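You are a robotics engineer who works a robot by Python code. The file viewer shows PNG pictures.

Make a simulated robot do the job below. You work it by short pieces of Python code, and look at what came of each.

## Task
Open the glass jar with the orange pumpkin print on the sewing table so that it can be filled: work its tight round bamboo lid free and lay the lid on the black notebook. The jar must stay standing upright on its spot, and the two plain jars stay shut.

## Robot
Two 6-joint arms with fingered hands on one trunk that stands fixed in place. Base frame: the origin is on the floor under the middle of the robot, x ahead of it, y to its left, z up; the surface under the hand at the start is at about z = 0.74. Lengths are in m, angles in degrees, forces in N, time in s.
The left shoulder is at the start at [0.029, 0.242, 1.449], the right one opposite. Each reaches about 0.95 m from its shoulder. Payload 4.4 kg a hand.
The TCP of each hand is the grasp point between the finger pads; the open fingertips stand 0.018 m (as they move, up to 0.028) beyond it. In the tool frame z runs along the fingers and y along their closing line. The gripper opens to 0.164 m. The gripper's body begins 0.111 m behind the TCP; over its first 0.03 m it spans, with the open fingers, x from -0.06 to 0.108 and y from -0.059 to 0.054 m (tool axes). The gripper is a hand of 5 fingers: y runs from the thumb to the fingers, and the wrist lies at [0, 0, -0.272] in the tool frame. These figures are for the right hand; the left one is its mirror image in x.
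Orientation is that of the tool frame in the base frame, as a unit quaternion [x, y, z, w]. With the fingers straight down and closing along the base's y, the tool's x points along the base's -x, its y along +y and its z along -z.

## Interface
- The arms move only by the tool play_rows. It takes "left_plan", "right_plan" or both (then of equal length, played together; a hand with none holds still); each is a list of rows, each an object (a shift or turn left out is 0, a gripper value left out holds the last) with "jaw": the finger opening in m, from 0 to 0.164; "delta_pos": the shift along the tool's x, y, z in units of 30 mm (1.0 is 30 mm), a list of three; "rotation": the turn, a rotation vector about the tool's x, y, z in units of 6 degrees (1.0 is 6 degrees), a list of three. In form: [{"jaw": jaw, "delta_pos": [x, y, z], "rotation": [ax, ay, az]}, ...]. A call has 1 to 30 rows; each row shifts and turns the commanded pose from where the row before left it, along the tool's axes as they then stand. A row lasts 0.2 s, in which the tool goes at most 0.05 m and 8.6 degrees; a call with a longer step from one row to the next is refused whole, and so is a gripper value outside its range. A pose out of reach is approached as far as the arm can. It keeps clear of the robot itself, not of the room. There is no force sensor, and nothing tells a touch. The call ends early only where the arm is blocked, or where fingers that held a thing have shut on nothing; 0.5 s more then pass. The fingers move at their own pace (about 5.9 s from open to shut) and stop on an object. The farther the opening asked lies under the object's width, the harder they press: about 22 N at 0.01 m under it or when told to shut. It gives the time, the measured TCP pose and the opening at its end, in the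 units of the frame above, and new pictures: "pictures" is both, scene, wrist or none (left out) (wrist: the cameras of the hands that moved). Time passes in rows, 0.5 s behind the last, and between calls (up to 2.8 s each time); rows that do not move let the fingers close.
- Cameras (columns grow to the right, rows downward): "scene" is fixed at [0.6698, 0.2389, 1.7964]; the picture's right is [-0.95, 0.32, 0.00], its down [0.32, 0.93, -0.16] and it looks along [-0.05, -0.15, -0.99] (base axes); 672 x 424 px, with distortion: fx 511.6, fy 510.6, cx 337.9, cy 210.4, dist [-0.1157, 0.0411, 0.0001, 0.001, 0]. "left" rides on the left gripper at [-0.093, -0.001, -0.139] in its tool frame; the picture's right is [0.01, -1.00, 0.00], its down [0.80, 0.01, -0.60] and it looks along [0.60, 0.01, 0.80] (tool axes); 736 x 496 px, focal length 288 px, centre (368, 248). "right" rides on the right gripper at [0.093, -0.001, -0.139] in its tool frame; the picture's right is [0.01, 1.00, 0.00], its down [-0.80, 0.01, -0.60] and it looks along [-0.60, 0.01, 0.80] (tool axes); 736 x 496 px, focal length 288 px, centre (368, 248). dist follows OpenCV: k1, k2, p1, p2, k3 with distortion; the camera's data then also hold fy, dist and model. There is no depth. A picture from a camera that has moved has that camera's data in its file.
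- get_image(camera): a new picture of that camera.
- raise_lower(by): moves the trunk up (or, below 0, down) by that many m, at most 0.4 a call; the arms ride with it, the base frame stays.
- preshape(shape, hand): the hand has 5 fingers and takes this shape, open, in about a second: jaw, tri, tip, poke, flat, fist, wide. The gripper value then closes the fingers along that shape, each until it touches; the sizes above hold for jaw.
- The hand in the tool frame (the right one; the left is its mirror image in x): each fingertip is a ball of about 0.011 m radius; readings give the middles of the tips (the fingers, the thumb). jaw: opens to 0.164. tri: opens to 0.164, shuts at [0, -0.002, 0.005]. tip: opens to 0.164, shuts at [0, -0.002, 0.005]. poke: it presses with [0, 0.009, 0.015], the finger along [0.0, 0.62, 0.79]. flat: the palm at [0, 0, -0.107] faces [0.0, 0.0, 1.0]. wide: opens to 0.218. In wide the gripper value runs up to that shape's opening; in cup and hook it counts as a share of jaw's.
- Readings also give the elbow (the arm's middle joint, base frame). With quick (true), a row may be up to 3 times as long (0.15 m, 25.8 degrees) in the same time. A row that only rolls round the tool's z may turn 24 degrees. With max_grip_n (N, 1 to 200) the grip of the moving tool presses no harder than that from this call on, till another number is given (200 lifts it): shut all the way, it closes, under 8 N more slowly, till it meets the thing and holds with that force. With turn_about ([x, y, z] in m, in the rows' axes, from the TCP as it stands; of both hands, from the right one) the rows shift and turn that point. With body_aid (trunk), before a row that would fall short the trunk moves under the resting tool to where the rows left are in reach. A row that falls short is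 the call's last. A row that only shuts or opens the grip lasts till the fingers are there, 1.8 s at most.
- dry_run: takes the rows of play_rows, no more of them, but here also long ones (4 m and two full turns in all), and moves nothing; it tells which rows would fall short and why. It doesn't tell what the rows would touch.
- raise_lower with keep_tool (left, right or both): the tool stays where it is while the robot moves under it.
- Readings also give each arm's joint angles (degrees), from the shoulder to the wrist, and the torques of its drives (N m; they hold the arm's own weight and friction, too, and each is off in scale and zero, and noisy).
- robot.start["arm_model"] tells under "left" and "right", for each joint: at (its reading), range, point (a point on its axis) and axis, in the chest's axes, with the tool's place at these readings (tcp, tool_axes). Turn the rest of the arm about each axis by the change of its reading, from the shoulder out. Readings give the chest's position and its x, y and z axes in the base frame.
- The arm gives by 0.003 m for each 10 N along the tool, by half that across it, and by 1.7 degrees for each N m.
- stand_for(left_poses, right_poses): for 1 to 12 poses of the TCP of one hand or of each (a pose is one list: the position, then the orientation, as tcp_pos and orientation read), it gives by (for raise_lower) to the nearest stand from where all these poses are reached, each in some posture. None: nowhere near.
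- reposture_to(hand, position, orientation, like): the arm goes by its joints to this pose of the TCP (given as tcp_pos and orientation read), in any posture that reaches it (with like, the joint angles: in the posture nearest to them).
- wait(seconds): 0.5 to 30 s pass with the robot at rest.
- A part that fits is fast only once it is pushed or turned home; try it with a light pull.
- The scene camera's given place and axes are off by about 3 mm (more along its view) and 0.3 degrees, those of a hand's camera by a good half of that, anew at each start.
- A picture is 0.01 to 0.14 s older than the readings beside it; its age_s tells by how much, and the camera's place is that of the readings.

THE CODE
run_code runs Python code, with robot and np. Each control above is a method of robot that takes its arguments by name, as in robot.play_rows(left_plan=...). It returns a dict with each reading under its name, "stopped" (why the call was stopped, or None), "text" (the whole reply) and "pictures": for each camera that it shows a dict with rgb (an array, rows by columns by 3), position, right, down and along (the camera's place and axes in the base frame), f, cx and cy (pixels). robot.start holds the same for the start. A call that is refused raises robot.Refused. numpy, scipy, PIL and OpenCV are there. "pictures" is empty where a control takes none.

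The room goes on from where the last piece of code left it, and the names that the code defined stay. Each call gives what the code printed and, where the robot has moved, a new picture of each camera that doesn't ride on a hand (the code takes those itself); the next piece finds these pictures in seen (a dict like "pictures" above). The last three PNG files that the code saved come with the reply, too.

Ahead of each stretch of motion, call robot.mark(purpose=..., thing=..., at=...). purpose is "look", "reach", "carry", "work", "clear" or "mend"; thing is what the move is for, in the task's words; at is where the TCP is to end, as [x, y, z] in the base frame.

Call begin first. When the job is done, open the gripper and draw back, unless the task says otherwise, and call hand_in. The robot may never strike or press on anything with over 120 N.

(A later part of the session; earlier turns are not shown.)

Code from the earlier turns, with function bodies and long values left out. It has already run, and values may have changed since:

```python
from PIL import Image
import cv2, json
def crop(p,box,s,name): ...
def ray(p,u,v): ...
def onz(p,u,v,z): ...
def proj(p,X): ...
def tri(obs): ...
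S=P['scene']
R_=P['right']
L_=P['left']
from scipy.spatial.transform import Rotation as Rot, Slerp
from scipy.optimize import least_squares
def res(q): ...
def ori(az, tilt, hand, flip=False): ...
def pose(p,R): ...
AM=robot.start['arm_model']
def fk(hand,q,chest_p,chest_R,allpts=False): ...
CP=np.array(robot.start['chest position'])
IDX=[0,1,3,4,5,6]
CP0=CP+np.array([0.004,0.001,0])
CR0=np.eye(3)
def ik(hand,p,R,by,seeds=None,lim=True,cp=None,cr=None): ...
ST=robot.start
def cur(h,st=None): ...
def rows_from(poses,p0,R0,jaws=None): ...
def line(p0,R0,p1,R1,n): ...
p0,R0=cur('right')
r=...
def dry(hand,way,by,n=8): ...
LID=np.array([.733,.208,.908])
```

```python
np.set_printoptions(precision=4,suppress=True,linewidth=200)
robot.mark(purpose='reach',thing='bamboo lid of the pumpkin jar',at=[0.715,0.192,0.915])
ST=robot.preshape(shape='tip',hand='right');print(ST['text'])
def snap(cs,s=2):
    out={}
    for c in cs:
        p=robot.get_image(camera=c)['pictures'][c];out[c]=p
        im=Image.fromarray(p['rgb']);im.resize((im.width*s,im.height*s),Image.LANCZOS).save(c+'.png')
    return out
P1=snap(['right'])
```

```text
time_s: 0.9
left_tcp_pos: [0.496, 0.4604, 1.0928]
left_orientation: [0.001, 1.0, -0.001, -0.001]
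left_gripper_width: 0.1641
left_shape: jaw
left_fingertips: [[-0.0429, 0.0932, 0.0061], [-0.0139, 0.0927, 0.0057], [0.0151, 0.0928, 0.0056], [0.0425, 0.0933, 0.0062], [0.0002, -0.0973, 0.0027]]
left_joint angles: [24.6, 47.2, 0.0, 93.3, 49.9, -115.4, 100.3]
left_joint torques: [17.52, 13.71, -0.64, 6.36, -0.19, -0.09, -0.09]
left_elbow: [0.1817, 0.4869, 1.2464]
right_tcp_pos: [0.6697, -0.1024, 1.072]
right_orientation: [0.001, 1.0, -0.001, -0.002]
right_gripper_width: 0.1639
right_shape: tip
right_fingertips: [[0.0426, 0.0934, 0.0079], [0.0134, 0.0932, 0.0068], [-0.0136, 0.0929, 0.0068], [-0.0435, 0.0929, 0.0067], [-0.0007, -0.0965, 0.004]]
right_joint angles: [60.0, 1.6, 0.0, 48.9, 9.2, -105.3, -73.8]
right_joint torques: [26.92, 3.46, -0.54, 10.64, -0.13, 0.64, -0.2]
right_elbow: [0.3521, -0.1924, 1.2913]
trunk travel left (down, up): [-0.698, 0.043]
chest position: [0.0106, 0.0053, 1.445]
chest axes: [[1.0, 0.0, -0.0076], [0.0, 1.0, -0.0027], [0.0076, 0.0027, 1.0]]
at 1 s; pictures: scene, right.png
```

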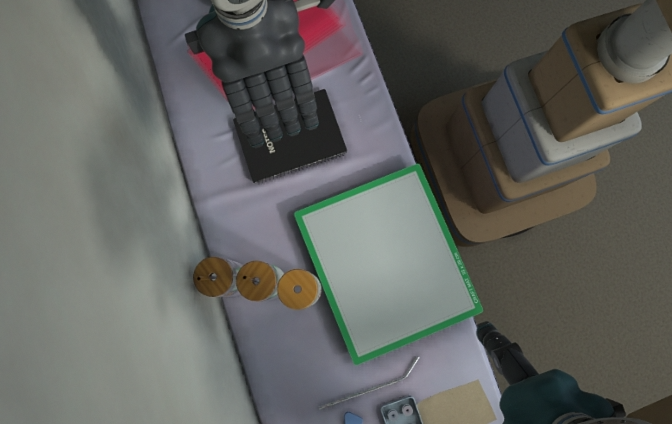

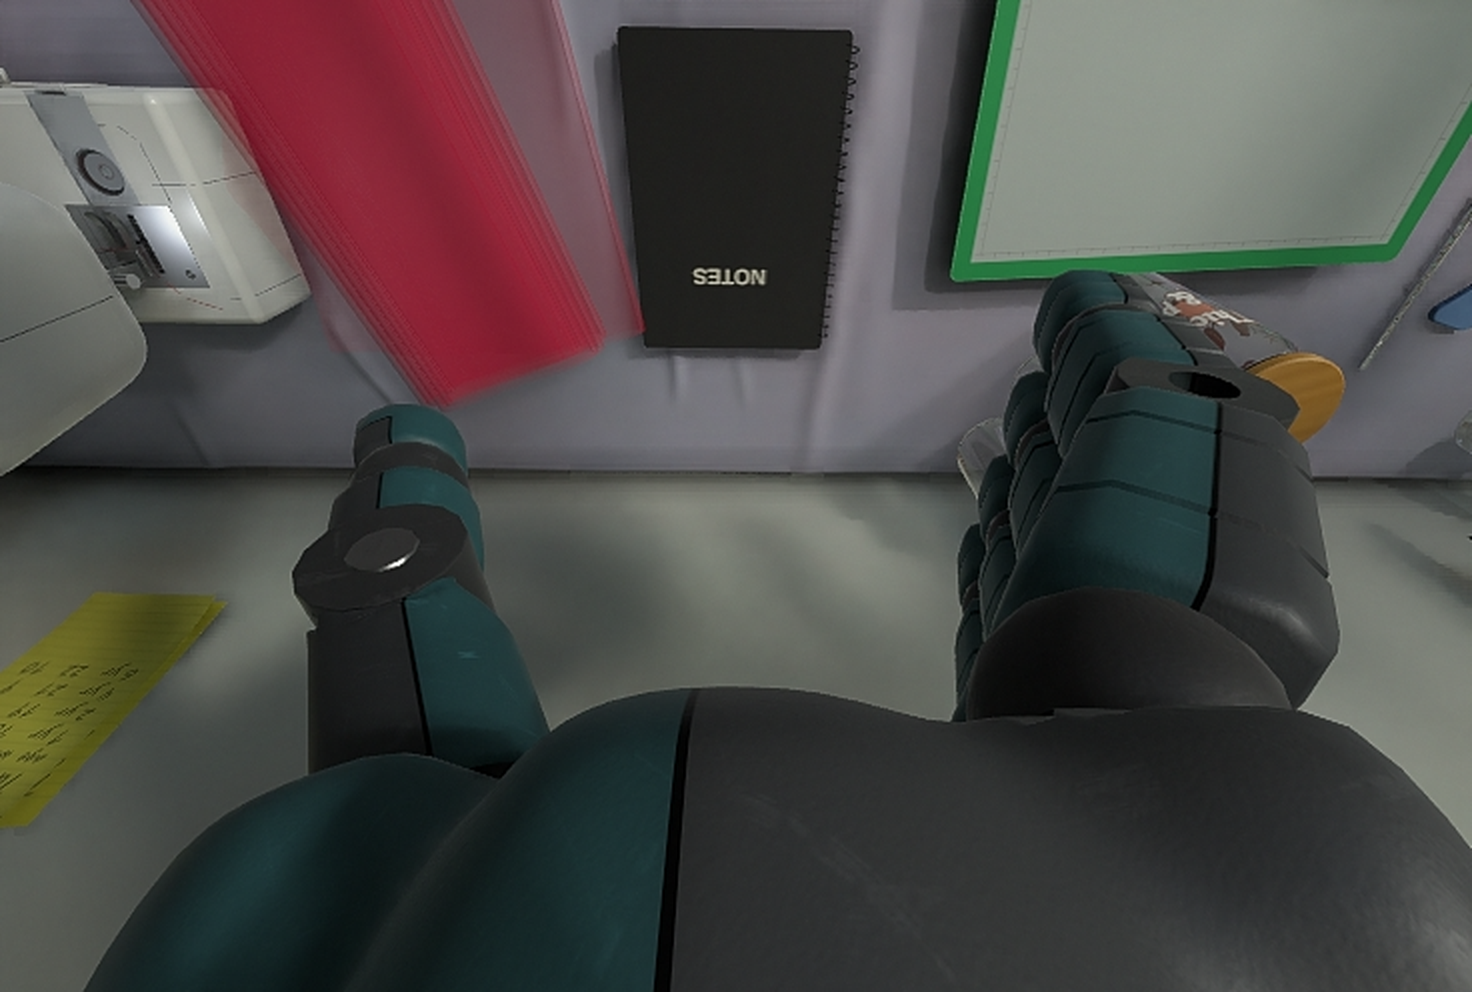

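```python
def ease(n):
    t=np.arange(1,n+1)/n
    a=0.25;v=1/(1-a)
    return np.where(t<a,v*t*t/(2*a),np.where(t>1-a,1-v*(1-t)**2/(2*a),v*(t-a/2)))
def eline(p0,R0,p1,R1,n):
    s=Slerp([0,1],Rot.concatenate([R0,R1]))
    return [(p0+(np.array(p1)-p0)*t,s(min(t,1))) for t in ease(n)]
pl,Rl=cur('left')
n=15
lp=rows_from(eline(pl,Rl,[.64,.33,1.03],ori(-58,27,'left'),n),pl,Rl,[.14]*n)
rp_=[{'jaw':.085} for _ in range(n)]
d=robot.dry_run(left_plan=lp,right_plan=rp_);print(d['text'])
if d['text'].startswith('every'):
    robot.mark(purpose='reach',thing='glass jar with the pumpkin print',at=[.64,.33,1.03])
    ST=robot.play_rows(left_plan=lp,right_plan=rp_);print(ST['text'])
    P2=snap(['left','right'])
```

```text
every row is in reach
left fingertips at the last pose, as now bent (base frame): [[0.73, 0.358, 1.067], [0.723, 0.369, 1.041], [0.716, 0.38, 1.016], [0.709, 0.391, 0.991], [0.557, 0.276, 1.03]]
right fingertips at the last pose, as now bent (base frame): [[0.624, -0.011, 1.067], [0.653, -0.011, 1.067], [0.681, -0.011, 1.067], [0.71, -0.011, 1.067], [0.666, -0.2, 1.07]]
time_s: 5.1
left_tcp_pos: [0.6365, 0.3304, 1.0309]
left_orientation: [0.413, 0.747, -0.254, 0.455]
left_gripper_width: 0.1421
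left_shape: jaw
left_fingertips: [[-0.0432, 0.082, 0.0074], [-0.0134, 0.0819, 0.007], [0.0143, 0.0818, 0.0067], [0.0423, 0.0819, 0.007], [-0.0007, -0.0837, 0.004]]
left_joint angles: [23.1, 37.7, 0.0, 58.3, 98.4, -70.7, 5.9]
left_joint torques: [19.61, 13.5, -0.1, 8.29, 2.07, 0.19, -0.2]
left_elbow: [0.1856, 0.4474, 1.2033]
right_tcp_pos: [0.6667, -0.1049, 1.0742]
right_orientation: [0.001, 1.0, 0.0, -0.002]
right_gripper_width: 0.0845
right_shape: tip
right_fingertips: [[0.0433, 0.0525, 0.0061], [0.0136, 0.0537, 0.0074], [-0.0139, 0.053, 0.0066], [-0.0429, 0.0525, 0.0064], [-0.0001, -0.0573, 0.0023]]
right_joint angles: [59.3, 1.6, 0.0, 50.6, 9.1, -106.3, -73.7]
right_joint torques: [27.36, 3.38, -0.35, 10.53, -0.1, 0.73, -0.18]
right_elbow: [0.3448, -0.1929, 1.2878]
left joints allow a turn about the tool's z of: [170.0, -160.0]
right joints allow a turn about the tool's z of: [240.0, -90.0]
trunk travel left (down, up): [-0.698, 0.043]
chest position: [0.0105, 0.0049, 1.445]
chest axes: [[1.0, 0.0, -0.0076], [0.0, 1.0, -0.0025], [0.0076, 0.0025, 1.0]]
at 5 s; pictures: scene, left.png, right.png
```

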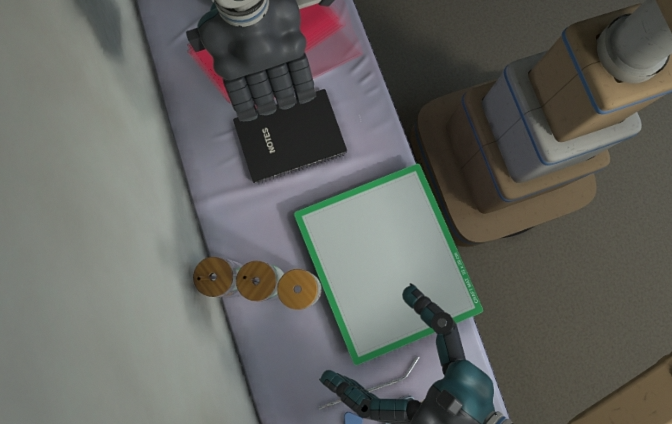

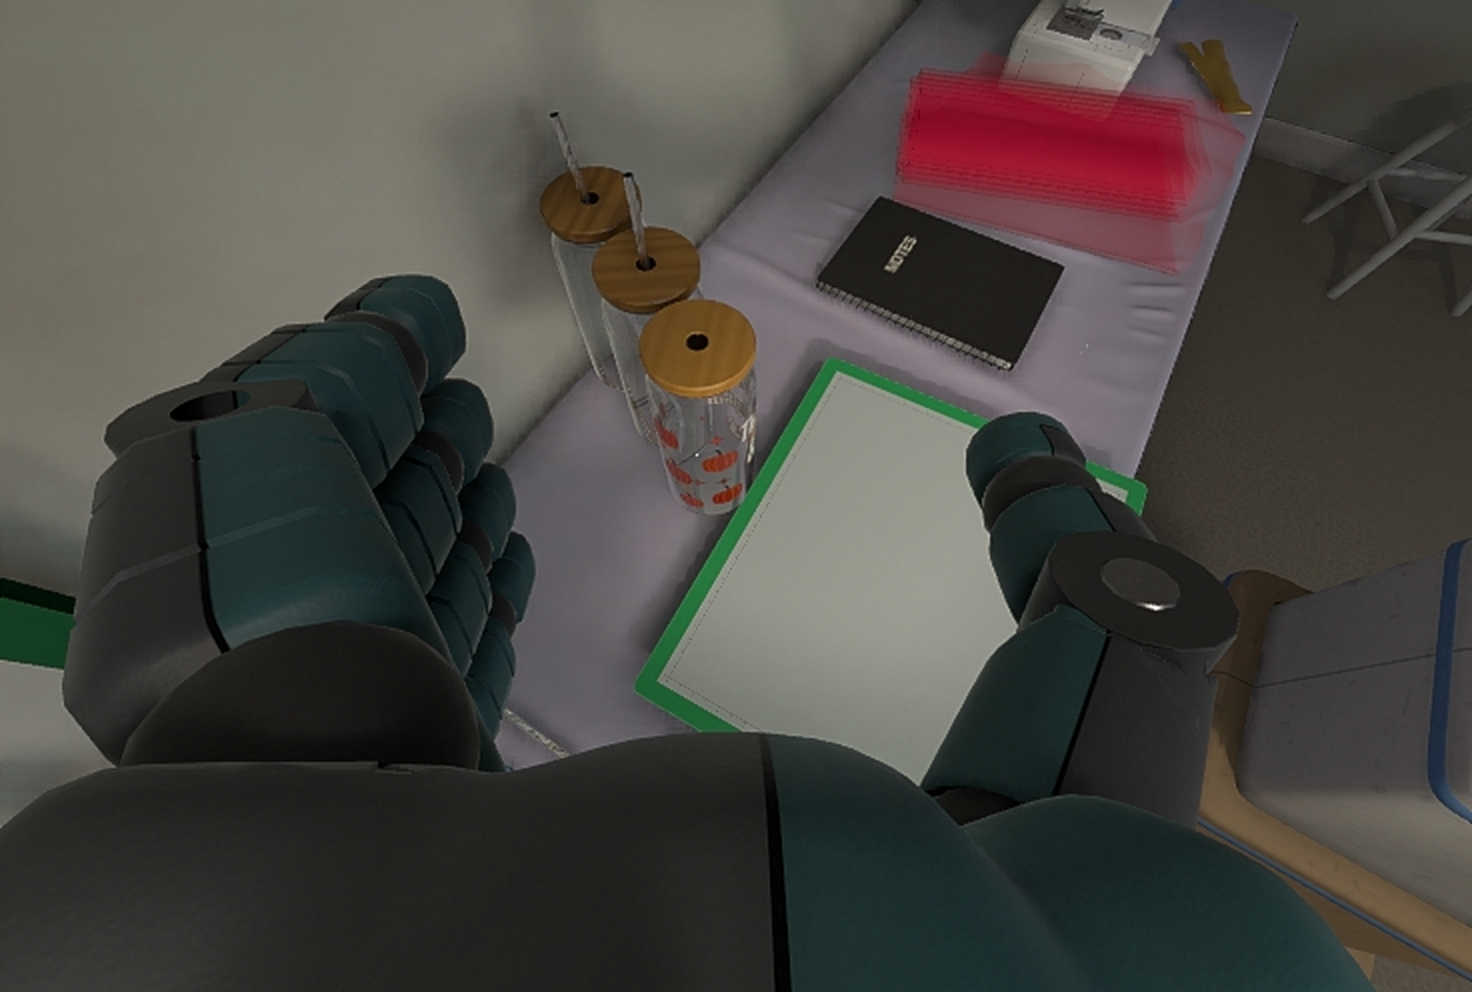

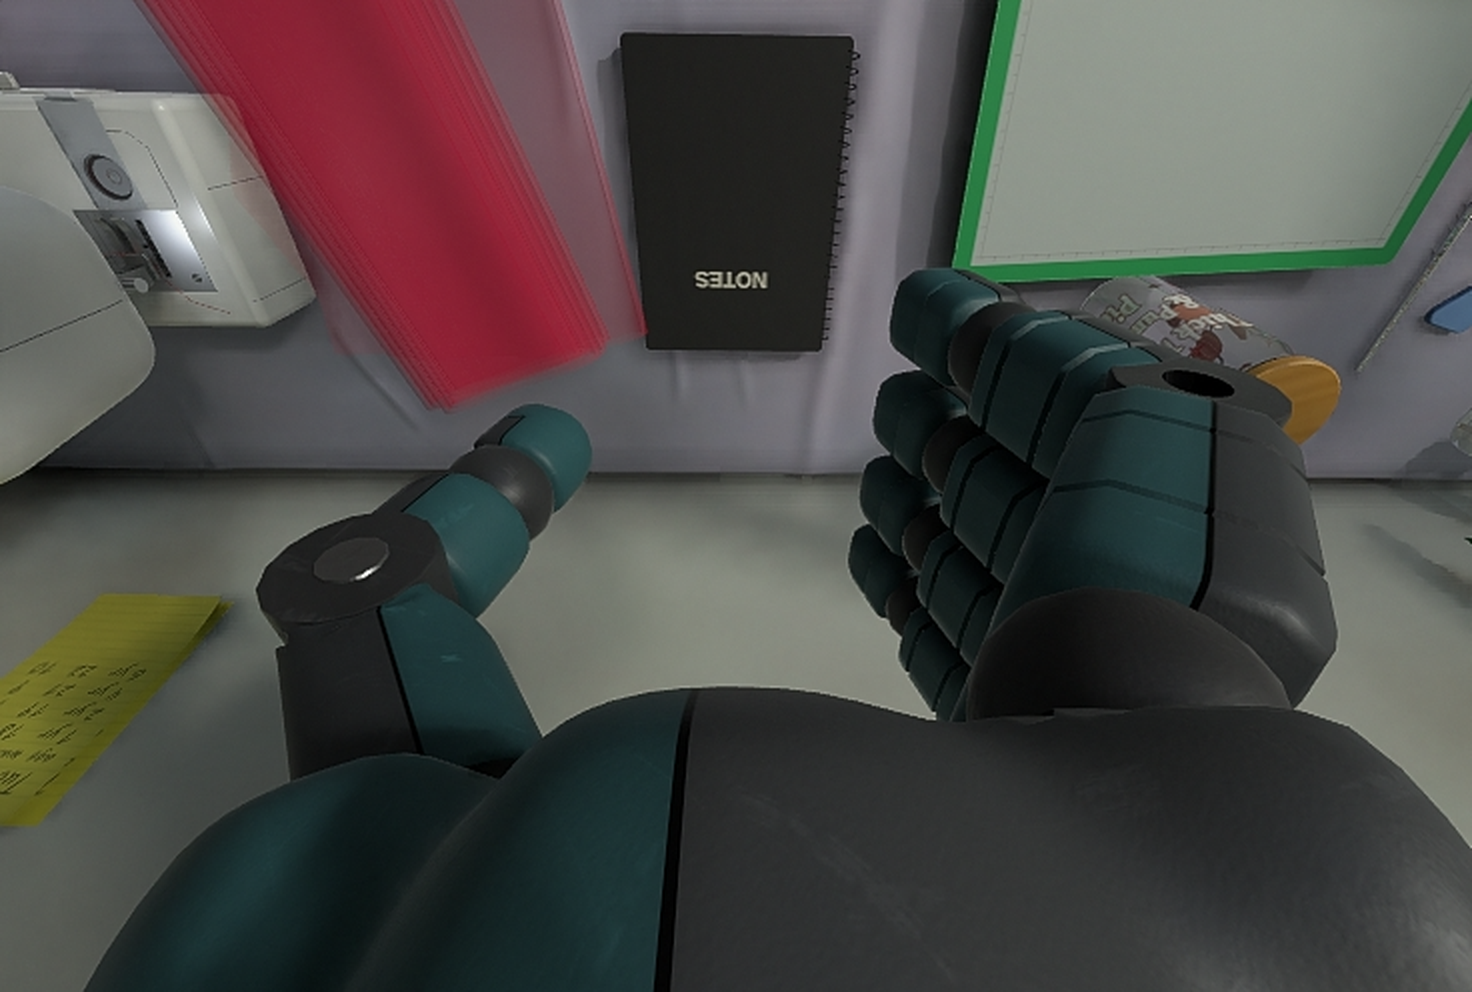

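```python
L2=P2['left'];S2=seen['scene']
crop(L2,(255,45,395,265),7,'a.png')
crop(L2,(310,140,390,210),14,'b.png')
crop(S2,(300,270,520,424),6,'c.png')
```

```text
at 5 s; pictures: a.png, b.png, c.png
```

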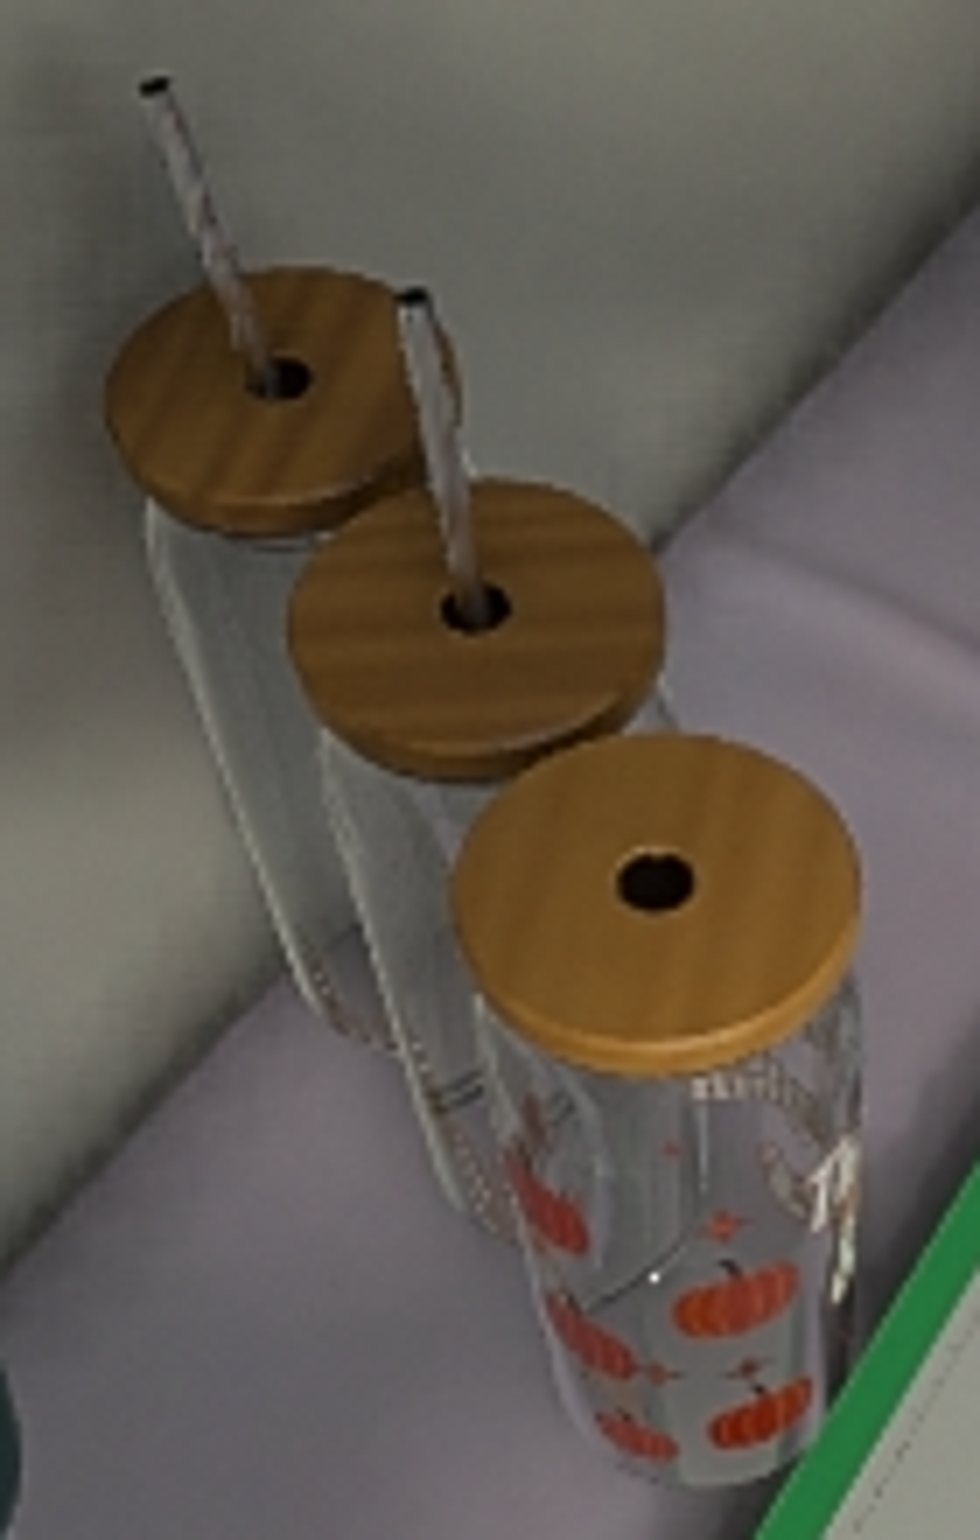

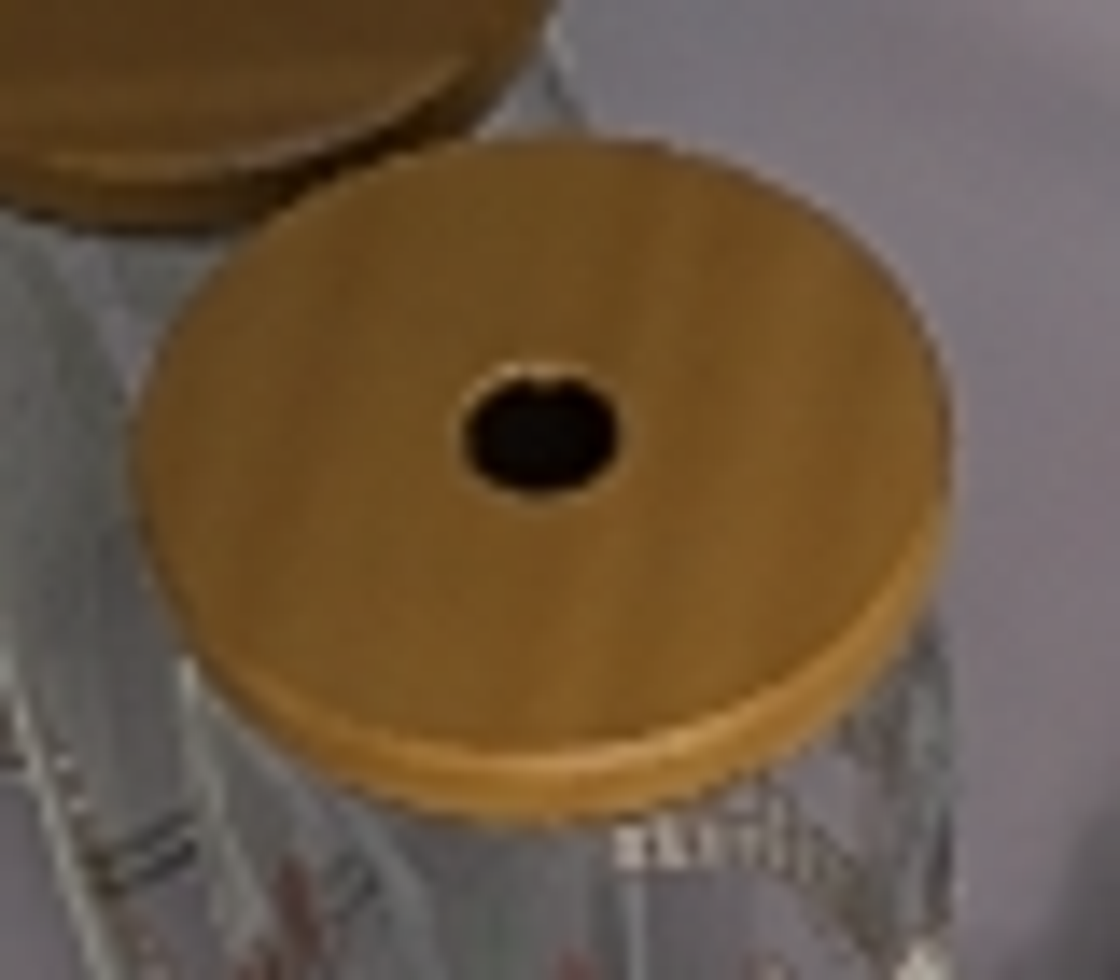

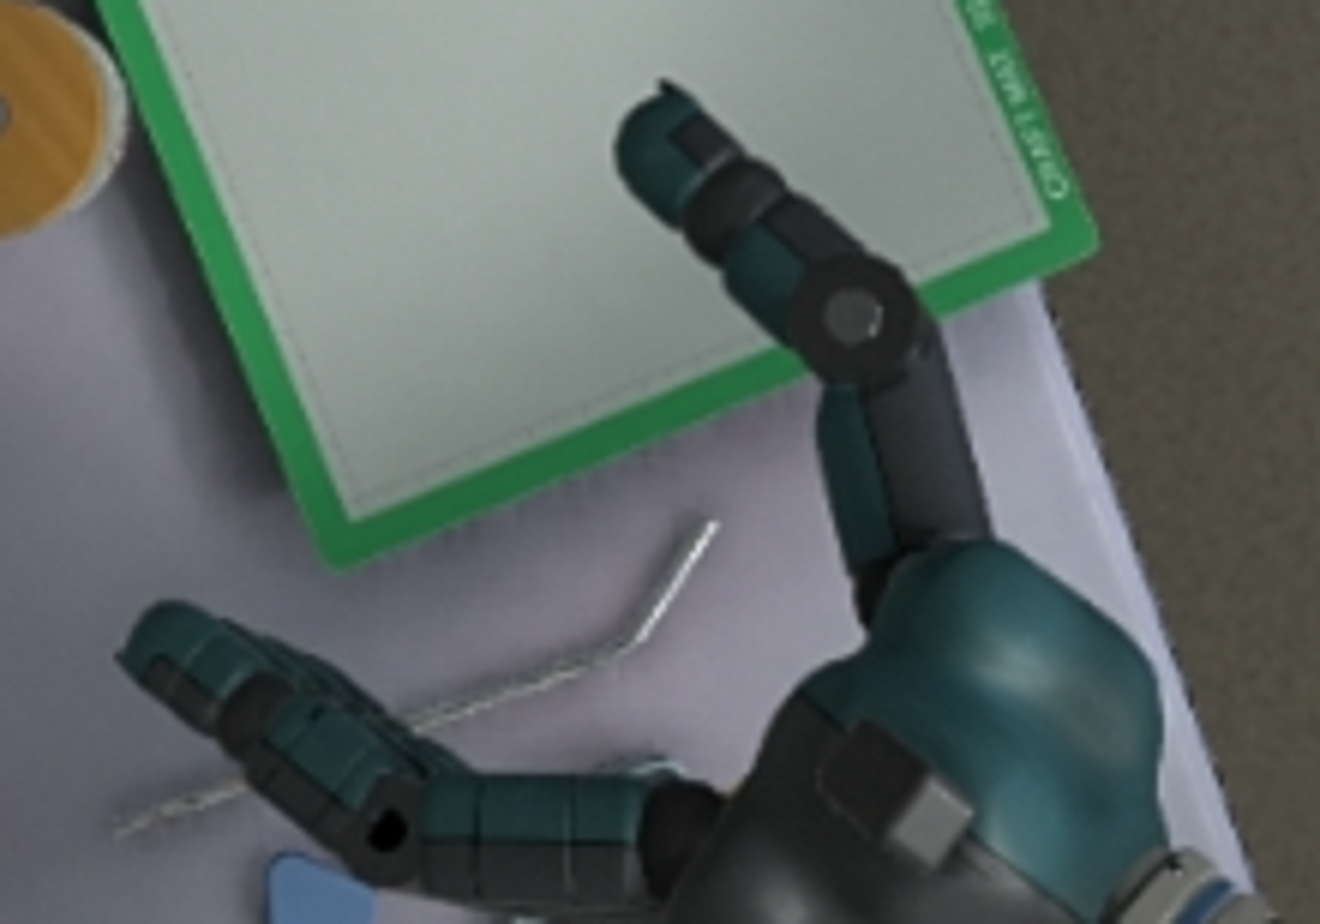

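```python
def cs(x,y): return (180+x/8-.5,230+y/8-.5)
def cl(x,y): return (255+x/7-.5,45+y/7-.5)
for n,a,b in [('lid',(942,473),(655,880)),('n1',(610,408),(476,608)),('n2',(264,374),(280,379)),('straw1',(516,378),(413,297)),('straw2',(150,387),(154,87))]:
    print(n,tri([(S,*cs(*a)),(L2,*cl(*b))]))
R2=P2['right']
print('nb',tri([(S2,233,119),(L2,440,98),(R2,323,174.5)]))
print('nb',tri([(S2,325.5,89.5),(L2,532,132.5),(R2,310,16)]))
print('nb',tri([(S2,253,182),(L2,408,141),(R2,410.5,175.5)]))
print('nb',tri([(S2,346.5,151),(L2,506,183),(R2,426,18.5)]))
print('mat',tri([(S2,293.5,212.5),(L2,414,178.5),(R2,476,141)]))
print('mat',tri([(S2,355.5,364.5),(L2,316.5,345.5),(R2,696,131)]))
print('mat',tri([(S2,419,163.5),(L2,573.5,241)]))
print('straw end',tri([(S2,418.5,356.5),(L_,396.5,60)]))
# finger outline in the tool frame (plane x=const) from the scene camera
pl,Rl=cur('left')
def ontool(p,u,v,xt,pt,Rt):
    o=Rt.inv().apply(p['position']-pt);d=Rt.inv().apply(ray(p,u,v));return o+d*(xt-o[0])/d[0]
for n,x,y,xt in [('th tip nail',662,80,0),('th tip front',635,102,0),('th pad',615,150,0),('th pad2',640,200,0),('th pad3',680,228,0),('th outer',740,155,0),('th j2',735,212,0),('th in',725,285,0),('th j1',852,318,-.012),('th out',905,275,0),('th in1',820,420,0),('th base',930,560,0),
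    ('ix nail',117,655,-.043),('ix front',145,615,-.043),('ix pad',185,600,-.043),('ix j2',255,708,-.05),('ix j1',385,830,-.055),('ix out',375,885,-.043),('ix base',690,850,-.055),('cam',820,770,-.093),('cam',870,722,-.093),('cam',935,868,-.1),('palm',800,690,-.04)]:
    print(n,ontool(S2,300+x/6-.5,270+y/6-.5,xt,pl,Rl))
```

```text
lid (array([0.7357, 0.2093, 0.9081]), [np.float64(0.0031056914717205045), np.float64(0.003105691471720434)])
n1 (array([0.7992, 0.1734, 0.9093]), [np.float64(0.0029738525508717735), np.float64(0.0029738525508720705)])
n2 (array([0.8686, 0.1429, 0.9103]), [np.float64(0.0030958674014965543), np.float64(0.0030958674014963596)])
straw1 (array([0.8079, 0.1655, 0.9626]), [np.float64(0.0028481731560276637), np.float64(0.002848173156027997)])
straw2 (array([0.8799, 0.1439, 0.9633]), [np.float64(0.003056857948811966), np.float64(0.003056857948811958)])
nb (array([ 0.7656, -0.1831,  0.7468]), [np.float64(0.004257871473270428), np.float64(0.0019200119423525316), np.float64(0.0031042525136337107)])
nb (array([ 0.5563, -0.1817,  0.7482]), [np.float64(0.0044528134104977355), np.float64(0.0016078482970655241), np.float64(0.003113469951655669)])
nb (array([ 0.7658, -0.0346,  0.7448]), [np.float64(0.00557317726264027), np.float64(0.003379186488622662), np.float64(0.0035602877972752776)])
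nb (array([ 0.5571, -0.0354,  0.7438]), [np.float64(0.005493058597114155), np.float64(0.0027752439020449974), np.float64(0.003484644170371007)])
mat (array([0.7042, 0.0579, 0.7606]), [np.float64(0.005624661972101835), np.float64(0.003579860160823673), np.float64(0.0027944800209909796)])
mat (array([0.6842, 0.3864, 0.7598]), [np.float64(0.005789325335243856), np.float64(0.00495732480730099), np.float64(0.0028951121333102656)])
mat (array([0.4216, 0.0363, 0.7545]), [np.float64(0.0005302625950892889), np.float64(0.0005302625950893719)])
straw end (array([0.5531, 0.4157, 0.7083]), [np.float64(0.0004459119210650604), np.float64(0.0004459119210649029)])
th tip nail [ 0.     -0.1019  0.0246]
th tip front [ 0.     -0.0934  0.0266]
th pad [ 0.     -0.0806  0.0228]
th pad2 [ 0.     -0.0744  0.0094]
th pad3 [ 0.     -0.0749 -0.0032]
th outer [ 0.     -0.0982 -0.0038]
th j2 [ 0.     -0.0862 -0.0118]
th in [ 0.     -0.0704 -0.0212]
th j1 [-0.012  -0.0816 -0.0546]
th out [ 0.     -0.0984 -0.0548]
th in1 [ 0.     -0.0586 -0.06  ]
th base [ 0.     -0.0486 -0.1004]
ix nail [-0.043   0.0882  0.0239]
ix front [-0.043   0.0769  0.0248]
ix pad [-0.043   0.068   0.0193]
ix j2 [-0.05    0.074  -0.0134]
ix j1 [-0.055   0.0732 -0.0561]
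ix out [-0.043   0.0852 -0.0584]
ix base [-0.055   0.0326 -0.1104]
cam [-0.093   0.0008 -0.1296]
cam [-0.093  -0.0128 -0.1316]
cam [-0.1     0.0008 -0.1596]
palm [-0.04   -0.0076 -0.1044]
at 5 s; pictures: none, as the robot has not moved
```

```python
def corr(p,d):
    # d: shift (camera axes) and turn (rad, camera axes)
    B=np.stack([p['right'],p['down'],p['along']],1);B2=B@Rot.from_rotvec(d[3:6]).as_matrix()
    q=dict(p);q['position']=p['position']+B@d[:3];q['right'],q['down'],q['along']=B2.T;return q
VIEWS={'S':(S,'s'),'L0':(L_,'l'),'R0':(R_,'r'),'L2':(L2,'l'),'R2':(R2,'r')}
OBS={'lid':[('S',*cs(942,473)),('L2',*cl(655,880))],'n1':[('S',*cs(610,408)),('L2',*cl(476,608))],'n2':[('S',*cs(264,374)),('L2',*cl(280,379))],
's1':[('S',*cs(516,378)),('L2',*cl(413,297))],'s2':[('S',*cs(150,387)),('L2',*cl(154,87))]}
def sub(v,u,w):
    g=cv2.cvtColor(VIEWS[v][0]['rgb'],cv2.COLOR_RGB2GRAY) if 0 else VIEWS[v][0]['rgb'][:,:,0].copy()
    c=cv2.cornerSubPix(g,np.array([[[u,w]]],np.float32),(3,3),(-1,-1),(3,50,.001))[0,0];return (v,float(c[0]),float(c[1]))
OBS['m1']=[sub('S',302,216),sub('L2',418,186),sub('R0',485.5,130),sub('R2',487,131.5)]
OBS['m2']=[sub('S',358.5,356.5),sub('L2',328,340),sub('R0',693,121),sub('R2',691.5,123)]
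OBS['m3']=[sub('S',415.5,171),sub('L2',565.5,244.5),sub('L0',617,147.5)]
OBS['m4']=[sub('S',474.5,307.5),sub('L0',429,160)]
OBS['b1']=[sub('S',233.5,119),sub('L2',440,98),sub('R0',321,172.5),sub('R2',323,174)]
OBS['b2']=[sub('S',325,89.5),sub('L2',531.5,132.5),sub('R0',307.5,13),sub('R2',310,16)]
def bundle():
    names=list(OBS);vs=[v for v in VIEWS if VIEWS[v][1]!='s']
    X0=[tri([(VIEWS[v][0],u,w) for v,u,w in OBS[n]])[0] for n in names]
    def cams(x):
        D={'s':x[0:6],'l':x[6:12],'r':x[12:18]};o={}
        for v,(p,k) in VIEWS.items():
            d=D[k]+(x[18+6*vs.index(v):24+6*vs.index(v)] if k!='s' else 0);o[v]=corr(p,d)
        return o
    nc=18+6*len(vs)
    sig=np.r_[.003,.003,.005,[.0052]*3,([.0018]*3+[.003]*3)*2,([.001]*3+[.002]*3)*len(vs)]
    def f(x):
        C=cams(x);o=list(x[:nc]/sig)
        for i,n in enumerate(names):
            for v,u,w in OBS[n]: o+=list((proj(C[v],x[nc+3*i:nc+3+3*i])[0]-[u,w])/.5)
        return o
    r=least_squares(f,np.r_[np.zeros(nc),np.ravel(X0)],x_scale=.001,loss='soft_l1')
    print('cost',r.cost,'cam',r.x[:18].reshape(3,6))
    return cams(r.x),{n:r.x[nc+3*i:nc+3+3*i] for i,n in enumerate(names)},r.x[:18].reshape(3,6)
C,X,DC=bundle()
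for n in X:print(n,X[n])
c=C['L2'];z=X['lid'][2]
def cb(x,y): return (310+x/14-.5,140+y/14-.5)
print('lid r',[round(float(np.linalg.norm((onz(c,*cb(*a),z-.001)-X['lid'])[:2])),4) for a in [(130,460),(955,440),(560,133),(540,765),(250,230),(850,230)]])
for zz in [.006,.008,.01,.012]: print(zz,np.linalg.norm((onz(c,*cb(530,828),z-zz)-X['lid'])[:2]))
for a in [(480,1020),(515,1200),(560,1390),(862,1020),(858,1250)]:
    d=ray(c,*cl(*a));n=np.cross(d,[0,0,1]);n/=np.linalg.norm(n);t=(X['lid']-c['position'])[:2]@d[:2]/(d[:2]@d[:2]);print('body r',(X['lid']-c['position'])@n,'z',c['position'][2]+t*d[2])
for zz in [.73,.74,.75]: print('base',zz,np.linalg.norm((onz(c,*cl(700,1488),zz)-X['lid'])[:2]))
for zz in [.72,.74]:
    print('table edge',onz(C['L0'],245,153,zz),onz(C['L0'],418,151,zz),onz(C['S'],500,398,zz),onz(C['S'],390,95,zz),onz(C['L2'],600,150,zz))
    print('wall',onz(C['R0'],350,235,zz),onz(C['S'],245,380,zz),onz(C['L2'],270,215,zz))
```

```text
cost 9.967662551745844 cam [[-0.      0.0007  0.0004 -0.007   0.0017  0.0013]
 [ 0.0007 -0.0004 -0.0001  0.0017  0.0011 -0.0007]
 [-0.0002  0.0001 -0.0017  0.0007  0.0012 -0.0002]]
lid [0.7337 0.2147 0.9155]
n1 [0.7967 0.1786 0.9152]
n2 [0.8657 0.1479 0.9153]
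s1 [0.8056 0.1704 0.967 ]
s2 [0.8774 0.1485 0.9671]
m1 [0.6899 0.0717 0.763 ]
m2 [0.6741 0.3756 0.7599]
m3 [0.4368 0.0587 0.7647]
m4 [0.4196 0.3616 0.7628]
b1 [ 0.762  -0.1783  0.7522]
b2 [ 0.5564 -0.178   0.7503]
lid r [0.0345, 0.0346, 0.0343, 0.0337, 0.0348, 0.0345]
0.006 0.0361598786808382
0.008 0.034712952820274943
0.01 0.03326723536447385
0.012 0.031822891007746774
body r 0.033768304720335256 z 0.8890636251432473
body r 0.03522901506367153 z 0.8310372985696242
body r 0.035450584034674326 z 0.7467509634652452
body r -0.035351141900871616 z 0.8796858503513859
body r -0.03639028849450635 z 0.7990393017414412
base 0.73 0.027535809259766314
base 0.74 0.032051463129366575
base 0.75 0.03658014793812829
table edge [0.4209 0.6789 0.72  ] [0.4204 0.3711 0.72  ] [0.4242 0.5589 0.72  ] [ 0.4204 -0.1294  0.72  ] [ 0.4158 -0.2449  0.72  ]
wall [ 0.9095 -0.1363  0.72  ] [0.9088 0.3527 0.72  ] [0.9056 0.2454 0.72  ]
table edge [0.4276 0.6703 0.74  ] [0.427  0.3745 0.74  ] [0.4288 0.553  0.74  ] [ 0.4251 -0.1225  0.74  ] [ 0.4235 -0.2168  0.74  ]
wall [ 0.8959 -0.135   0.74  ] [0.9044 0.3506 0.74  ] [0.8919 0.252  0.74  ]
at 5 s; pictures: none, as the robot has not moved
```

```python
LID=np.array([.7337,.2135,.913]);NB=LID+[.063,-.036,0]
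def uv(a): return np.array([np.cos(np.radians(a)),np.sin(np.radians(a)),0])
def rgrasp(az,tilt,thf=-73,xf=-.014,rho=.0455,dz=-.005,L=None):
    L=LID if L is None else L
    F=L+rho*uv(thf)+[0,0,dz]
    def mk(x):
        R=ori(az,tilt,'right')*Rot.from_euler('z',x[0]);p=F-R.apply([xf,x[1],.007]);return p,R,p+R.apply([0,-x[1]-.003,.003])
    def f(x):
        p,R,T=mk(x);return [T[2]-F[2],np.linalg.norm((T-L)[:2])-rho]
    x=least_squares(f,[0,.042]).x;p,R,T=mk(x)
    tht=np.degrees(np.arctan2(*(T-L)[1::-1]))%360
    return p,R,dict(roll=round(np.degrees(x[0]),1),jaw=round(2*x[1]-.022,4),tht=round(tht,1),off=round((tht-thf-180)/2,1))
def armpts(h,p,R,by):
    e,q=ik(h,p,R,by,seeds=[[70,0,60,30,-80,80]]);qq=np.zeros(7);qq[IDX]=q
    return e,q,fk(h,qq,CP0+[0,0,by],CR0,True)
for by in [-.5,-.55,-.6,-.65,-.695]:
    for tilt in [25,32,38,44,50]:
        best=None
        for az in range(60,20,-2):
            p,R,inf=rgrasp(az,tilt)
            e,q,pts=armpts('right',p,R,by)
            if e>1e-3 or q[1]>2: continue
            ok,t=dry('right',[([.68,0,.95],ori(40,tilt,'right')),(p,R)],by)
            if ok: best=(az,inf,q.round(0),pts[3])
            elif best is not None or q[1]<-13: break
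        print(by,tilt,best)
```

```text
-0.5 25 (48, {'roll': np.float64(-12.2), 'jaw': np.float64(0.0487), 'tht': np.float64(175.7), 'off': np.float64(34.4)}, array([ 65., -11.,  77.,  23., -75.,  65.]), array([ 0.3398, -0.1079,  0.8103]))
-0.5 32 (46, {'roll': np.float64(-12.4), 'jaw': np.float64(0.0503), 'tht': np.float64(172.0), 'off': np.float64(32.5)}, array([ 71., -10.,  72.,  21., -80.,  69.]), array([ 0.3506, -0.1008,  0.8416]))
-0.5 38 (44, {'roll': np.float64(-12.6), 'jaw': np.float64(0.0519), 'tht': np.float64(168.4), 'off': np.float64(30.7)}, array([ 76., -10.,  66.,  19., -84.,  72.]), array([ 0.3579, -0.0939,  0.8722]))
-0.5 44 (44, {'roll': np.float64(-13.2), 'jaw': np.float64(0.0516), 'tht': np.float64(169.2), 'off': np.float64(31.1)}, array([ 82.,  -9.,  58.,  21., -86.,  72.]), array([ 0.3649, -0.0908,  0.9081]))
-0.5 50 (44, {'roll': np.float64(-14.0), 'jaw': np.float64(0.0511), 'tht': np.float64(170.2), 'off': np.float64(31.6)}, array([ 89.,  -7.,  46.,  24., -87.,  71.]), array([ 0.3672, -0.085 ,  0.9505]))
-0.55 25 (44, {'roll': np.float64(-11.6), 'jaw': np.float64(0.0523), 'tht': np.float64(167.4), 'off': np.float64(30.2)}, array([ 71., -11.,  76.,  19., -77.,  73.]), array([ 0.3511, -0.1   ,  0.7939]))
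-0.55 32 (42, {'roll': np.float64(-11.9), 'jaw': np.float64(0.0537), 'tht': np.float64(163.8), 'off': np.float64(28.4)}, array([ 77., -10.,  70.,  18., -82.,  76.]), array([ 0.3599, -0.094 ,  0.8291]))
-0.55 38 (40, {'roll': np.float64(-12.1), 'jaw': np.float64(0.0551), 'tht': np.float64(160.2), 'off': np.float64(26.6)}, array([ 83.,  -9.,  62.,  18., -85.,  78.]), array([ 0.3644, -0.0877,  0.8633]))
-0.55 44 (40, {'roll': np.float64(-12.7), 'jaw': np.float64(0.0548), 'tht': np.float64(160.9), 'off': np.float64(26.9)}, array([ 90.,  -7.,  52.,  21., -87.,  78.]), array([ 0.3671, -0.0846,  0.9027]))
-0.55 50 (44, {'roll': np.float64(-14.0), 'jaw': np.float64(0.0511), 'tht': np.float64(170.2), 'off': np.float64(31.6)}, array([ 97.,  -5.,  39.,  28., -87.,  71.]), array([ 0.3658, -0.0845,  0.9518]))
-0.6 25 (40, {'roll': np.float64(-11.2), 'jaw': np.float64(0.0554), 'tht': np.float64(159.2), 'off': np.float64(26.1)}, array([ 78., -10.,  73.,  17., -79.,  79.]), array([ 0.3607, -0.0931,  0.7838]))
-0.6 32 (38, {'roll': np.float64(-11.5), 'jaw': np.float64(0.0567), 'tht': np.float64(155.5), 'off': np.float64(24.3)}, array([ 85.,  -8.,  65.,  17., -84.,  82.]), array([ 0.3659, -0.0878,  0.823 ]))
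-0.6 38 (38, {'roll': np.float64(-11.9), 'jaw': np.float64(0.0565), 'tht': np.float64(156.0), 'off': np.float64(24.5)}, array([ 91.,  -7.,  56.,  20., -86.,  82.]), array([ 0.3681, -0.0862,  0.8607]))
-0.6 44 (40, {'roll': np.float64(-12.7), 'jaw': np.float64(0.0548), 'tht': np.float64(160.9), 'off': np.float64(26.9)}, array([ 98.,  -5.,  45.,  25., -87.,  78.]), array([ 0.3659, -0.0854,  0.9046]))
-0.6 50 None
-0.65 25 (36, {'roll': np.float64(-10.8), 'jaw': np.float64(0.0581), 'tht': np.float64(151.0), 'off': np.float64(22.0)}, array([ 86.,  -8.,  68.,  15., -81.,  85.]), array([ 0.3663, -0.0869,  0.7799]))
-0.65 32 (36, {'roll': np.float64(-11.3), 'jaw': np.float64(0.058), 'tht': np.float64(151.4), 'off': np.float64(22.2)}, array([ 93.,  -6.,  59.,  19., -84.,  85.]), array([ 0.3683, -0.0866,  0.8225]))
-0.65 38 (38, {'roll': np.float64(-11.9), 'jaw': np.float64(0.0565), 'tht': np.float64(156.0), 'off': np.float64(24.5)}, array([ 99.,  -4.,  48.,  24., -85.,  82.]), array([ 0.3659, -0.0878,  0.8637]))
-0.65 44 (42, {'roll': np.float64(-12.9), 'jaw': np.float64(0.0532), 'tht': np.float64(165.0), 'off': np.float64(29.0)}, array([108.,  -1.,  32.,  32., -84.,  74.]), array([ 0.3536, -0.0865,  0.9178]))
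-0.65 50 None
-0.695 25 (34, {'roll': np.float64(-10.7), 'jaw': np.float64(0.0593), 'tht': np.float64(146.9), 'off': np.float64(20.0)}, array([ 93.,  -6.,  62.,  16., -81.,  89.]), array([ 0.3678, -0.0856,  0.7807]))
-0.695 32 (36, {'roll': np.float64(-11.3), 'jaw': np.float64(0.058), 'tht': np.float64(151.4), 'off': np.float64(22.2)}, array([100.,  -3.,  51.,  23., -83.,  86.]), array([ 0.3652, -0.0886,  0.826 ]))
-0.695 38 (40, {'roll': np.float64(-12.1), 'jaw': np.float64(0.0551), 'tht': np.float64(160.2), 'off': np.float64(26.6)}, array([108.,  -1.,  37.,  30., -83.,  79.]), array([ 0.3553, -0.0907,  0.8737]))
-0.695 44 None
-0.695 50 None
at 5 s; pictures: scene
```

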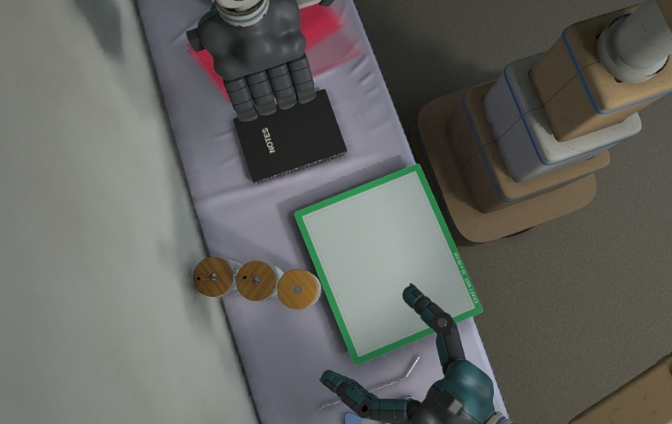

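```python
def at_ball(c,R,zb=.006): return np.array(c)-R.apply([0,-.0015,zb])
def last_ok(t):
    if t.startswith('every'): return True
    return '16' not in t.split('(')[0]
for by in [-.4,-.45,-.5,-.55]:
    print('by',by)
    for tilt in [12,20]:
        o=[]
        for az in range(55,90,5):
            R=ori(az,tilt,'right');p=at_ball([LID[0],LID[1],.815],R)
            ok,t=dry('right',[([.68,0,.9],ori(55,tilt,'right')),(p,R)],by)
            e,q,pts=armpts('right',p,R,by)
            if last_ok(t):o.append((az,round(float(pts[3][2]),3),int(q[2])))
        print('  right hold tilt',tilt,o)
    for name,c,tilts,azs in [('lid',LID-[0,0,.005],[65,70,74,78],range(-50,30,10)),('lid up',LID+[0,0,.04],[65,70,74,78],range(-50,30,10)),('book',[.64,-.09,.77],[65,70,74],range(-90,0,10)),('neigh',[NB[0],NB[1],.875],[50,55,60,65],[-27])]:
        for tilt in tilts:
            o=[]
            for az in azs:
                R=ori(az,tilt,'left');p=at_ball(c,R)
                ok,t=dry('left',[([.66,.2,.95],ori(-30,tilt,'left')),(p,R)],by)
                if last_ok(t):o.append(az)
            print('  left',name,tilt,o)
```

```text
by -0.4
  right hold tilt 12 [(60, 0.827, 57), (65, 0.845, 51), (70, 0.87, 42), (75, 0.911, 28)]
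  right hold tilt 20 [(60, 0.843, 58), (65, 0.86, 52), (70, 0.883, 44), (75, 0.919, 31)]
  left lid 65 [-50, -40, -30, -20, -10, 0, 10, 20]
  left lid 70 [-50, -40, -30, -20, -10, 0, 10, 20]
  left lid 74 [-50, -40, -30, -20, -10, 0, 10, 20]
  left lid 78 [-50, -40, -30, -20, -10, 0, 10, 20]
  left lid up 65 [-50, -40, -30, -20, -10, 0, 10, 20]
  left lid up 70 [-50, -40, -30, -20, -10, 0, 10, 20]
  left lid up 74 [-50, -40, -30, -20, -10, 0, 10, 20]
  left lid up 78 [-50, -40, -30, -20, -10, 0, 10, 20]
  left book 65 []
  left book 70 []
  left book 74 []
  left neigh 50 [-27]
  left neigh 55 [-27]
  left neigh 60 [-27]
  left neigh 65 [-27]
by -0.45
  right hold tilt 12 [(60, 0.787, 62), (65, 0.804, 56), (70, 0.826, 48), (75, 0.857, 38), (80, 0.926, 14)]
  right hold tilt 20 [(60, 0.806, 62), (65, 0.823, 56), (70, 0.844, 49), (75, 0.874, 39), (80, 0.931, 20)]
  left lid 65 [-50, -40, -30, -20, -10, 0, 10, 20]
  left lid 70 [-50, -40, -30, -20, -10, 0, 10, 20]
  left lid 74 [-50, -40, -30, -20, -10, 0, 10, 20]
  left lid 78 [-50, -40, -30, -20, -10, 0, 10, 20]
  left lid up 65 [-50, -40, -30, -20, -10, 0, 10, 20]
  left lid up 70 [-50, -40, -30, -20, -10, 0, 10, 20]
  left lid up 74 [-50, -40, -30, -20, -10, 0, 10, 20]
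  left lid up 78 [-50, -40, -30, -20, -10, 0, 10, 20]
  left book 65 [-20]
  left book 70 [-40, -20]
  left book 74 [-20, -10]
  left neigh 50 [-27]
  left neigh 55 [-27]
  left neigh 60 [-27]
  left neigh 65 [-27]
by -0.5
  right hold tilt 12 [(60, 0.753, 66), (65, 0.769, 60), (70, 0.79, 53), (75, 0.818, 43), (80, 0.862, 28)]
  right hold tilt 20 [(60, 0.776, 65), (65, 0.791, 59), (70, 0.812, 52), (75, 0.84, 42), (80, 0.883, 28)]
  left lid 65 [-50, -40, -30, -20]
  left lid 70 [-50]
  left lid 74 []
  left lid 78 []
  left lid up 65 [-50, -40, -30]
  left lid up 70 []
  left lid up 74 []
  left lid up 78 []
  left book 65 []
  left book 70 []
  left book 74 []
  left neigh 50 [-27]
  left neigh 55 [-27]
  left neigh 60 [-27]
  left neigh 65 [-27]
by -0.55
  right hold tilt 12 [(55, 0.711, 72), (60, 0.724, 68), (65, 0.739, 62), (70, 0.759, 55), (75, 0.786, 46), (80, 0.825, 33)]
  right hold tilt 20 [(55, 0.738, 70), (60, 0.75, 65), (65, 0.766, 60), (70, 0.786, 53), (75, 0.813, 44), (80, 0.854, 30)]
  left lid 65 [-50, -40]
  left lid 70 []
  left lid 74 []
  left lid 78 []
  left lid up 65 [-50]
  left lid up 70 []
  left lid up 74 []
  left lid up 78 []
  left book 65 []
  left book 70 []
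  left book 74 []
  left neigh 50 [-27]
  left neigh 55 [-27]
  left neigh 60 [-27]
  left neigh 65 [-27]
at 5 s; pictures: scene
```

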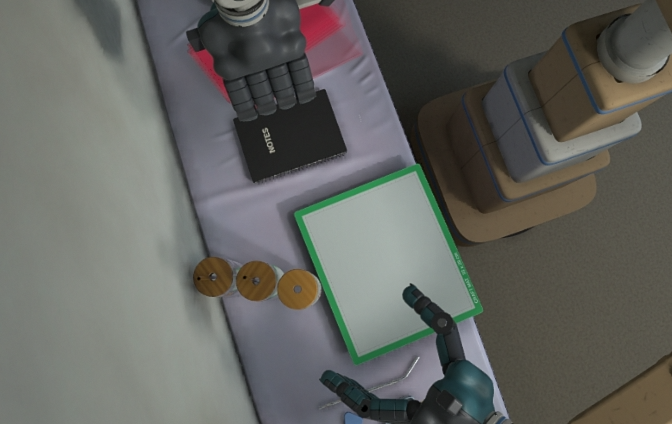

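```python
for by,tilt,az,c in [(-.4,78,-20,LID),(-.45,78,-20,LID),(-.5,70,-20,LID),(-.45,70,-20,[.64,-.09,.77]),(-.4,70,-20,[.64,-.09,.77]),(-.4,65,-27,[NB[0],NB[1],.875])]:
    R=ori(az,tilt,'left');p=at_ball(c,R)
    ok,t=dry('left',[([.66,.2,.95],ori(-30,tilt,'left')),(p,R)],by);e,q,pts=armpts('left',p,R,by)
    print(by,tilt,az,c,round(e,4),q.round(0),t.split('\n')[0])
for by in [-.35,-.4,-.45,-.5,-.55]:
  for x in [.62,.68]:
    for tilt in [60,65,70,74]:
        o=[]
        for az in range(10,100,10):
            R=ori(az,tilt,'right');p=at_ball([x,.085,.77],R)
            ok,t=dry('right',[([.66,-.1,.85],ori(30,tilt,'right')),(p,R)],by)
            if ok:o.append(az)
        print(by,x,tilt,o)
```

```text
-0.4 78 -20 [0.7337 0.2135 0.913 ] 0.0 [  77.   20.   48.   24. -112.   81.] left hand would fall short: row 7, 8 (row 7: joint 5 at its end (1 is at the shoulder); short by 0.033 m and 6.0 degrees; another posture of the arm reaches the last pose; with body_aid the robot looks for a place from which the rows are in reach)
-0.45 78 -20 [0.7337 0.2135 0.913 ] 0.0 [  84.   21.   42.   25. -114.   80.] left hand would fall short: row 7, 8 (row 7: joint 5 at its end (1 is at the shoulder); short by 0.051 m and 8.0 degrees; another posture of the arm reaches the last pose; with body_aid the robot looks for a place from which the rows are in reach)
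-0.5 70 -20 [0.7337 0.2135 0.913 ] 0.0008 [  82.   24.   53.   29. -115.   83.] left hand would fall short: row 7, 8, 9, 10, 11, 12, 13, 14, 15, 16 (row 7: joint 5 at its end (1 is at the shoulder); short by 0.038 m and 5.0 degrees; another posture of the arm reaches the last pose; with body_aid the robot looks for a place from which the rows are in reach)
-0.45 70 -20 [0.64, -0.09, 0.77] 0.0 [  63.  -18.   71.   -4. -110.   98.] left hand would fall short: row 7, 8, 10, 12 (row 7: joint 5 at its end (1 is at the shoulder); short by 0.021 m and 3.0 degrees; no clear posture reaches the last pose from here; with body_aid the robot looks for a place from which the rows are in reach)
-0.4 70 -20 [0.64, -0.09, 0.77] 0.0 [  57.  -19.   71.   -7. -105.   96.] left hand would fall short: row 7, 8, 10, 15, 16 (row 7: joint 5 at its end (1 is at the shoulder); short by 0.005 m and 1.0 degrees; no clear posture reaches the last pose from here; it does with the tool turned by [-26.0, 10.0, -10.0] degrees about the base axes; with body_aid the robot looks for a place from which the rows are in reach)
-0.4 65 -27 [np.float64(0.7967), np.float64(0.1775), 0.875] 0.0 [ 74.  18.  45.  28. -94.  74.] left hand would fall short: row 8 (row 8: joint 5 at its end (1 is at the shoulder); short by 0.027 m and 4.0 degrees; another posture of the arm reaches the last pose; with body_aid the robot looks for a place from which the rows are in reach)
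-0.35 0.62 60 [70, 80, 90]
-0.35 0.62 65 [70, 80, 90]
-0.35 0.62 70 [80, 90]
-0.35 0.62 74 [80, 90]
-0.35 0.68 60 [50, 60, 70, 80, 90]
-0.35 0.68 65 [50, 60, 70, 80, 90]
-0.35 0.68 70 [50, 60, 70, 80, 90]
-0.35 0.68 74 [50, 60, 70, 80]
-0.4 0.62 60 [70, 80, 90]
-0.4 0.62 65 [70, 80, 90]
-0.4 0.62 70 []
-0.4 0.62 74 []
-0.4 0.68 60 [50, 60, 70, 80, 90]
-0.4 0.68 65 [50, 60, 70, 80, 90]
-0.4 0.68 70 []
-0.4 0.68 74 []
-0.45 0.62 60 [60, 70, 80, 90]
-0.45 0.62 65 []
-0.45 0.62 70 []
-0.45 0.62 74 []
-0.45 0.68 60 [40, 50, 60, 70, 80, 90]
-0.45 0.68 65 []
-0.45 0.68 70 []
-0.45 0.68 74 []
-0.5 0.62 60 []
-0.5 0.62 65 []
-0.5 0.62 70 []
-0.5 0.62 74 []
-0.5 0.68 60 []
-0.5 0.68 65 []
-0.5 0.68 70 []
-0.5 0.68 74 []
-0.55 0.62 60 []
-0.55 0.62 65 []
-0.55 0.62 70 []
-0.55 0.62 74 []
-0.55 0.68 60 []
-0.55 0.68 65 []
-0.55 0.68 70 []
-0.55 0.68 74 []
at 5 s; pictures: scene
```

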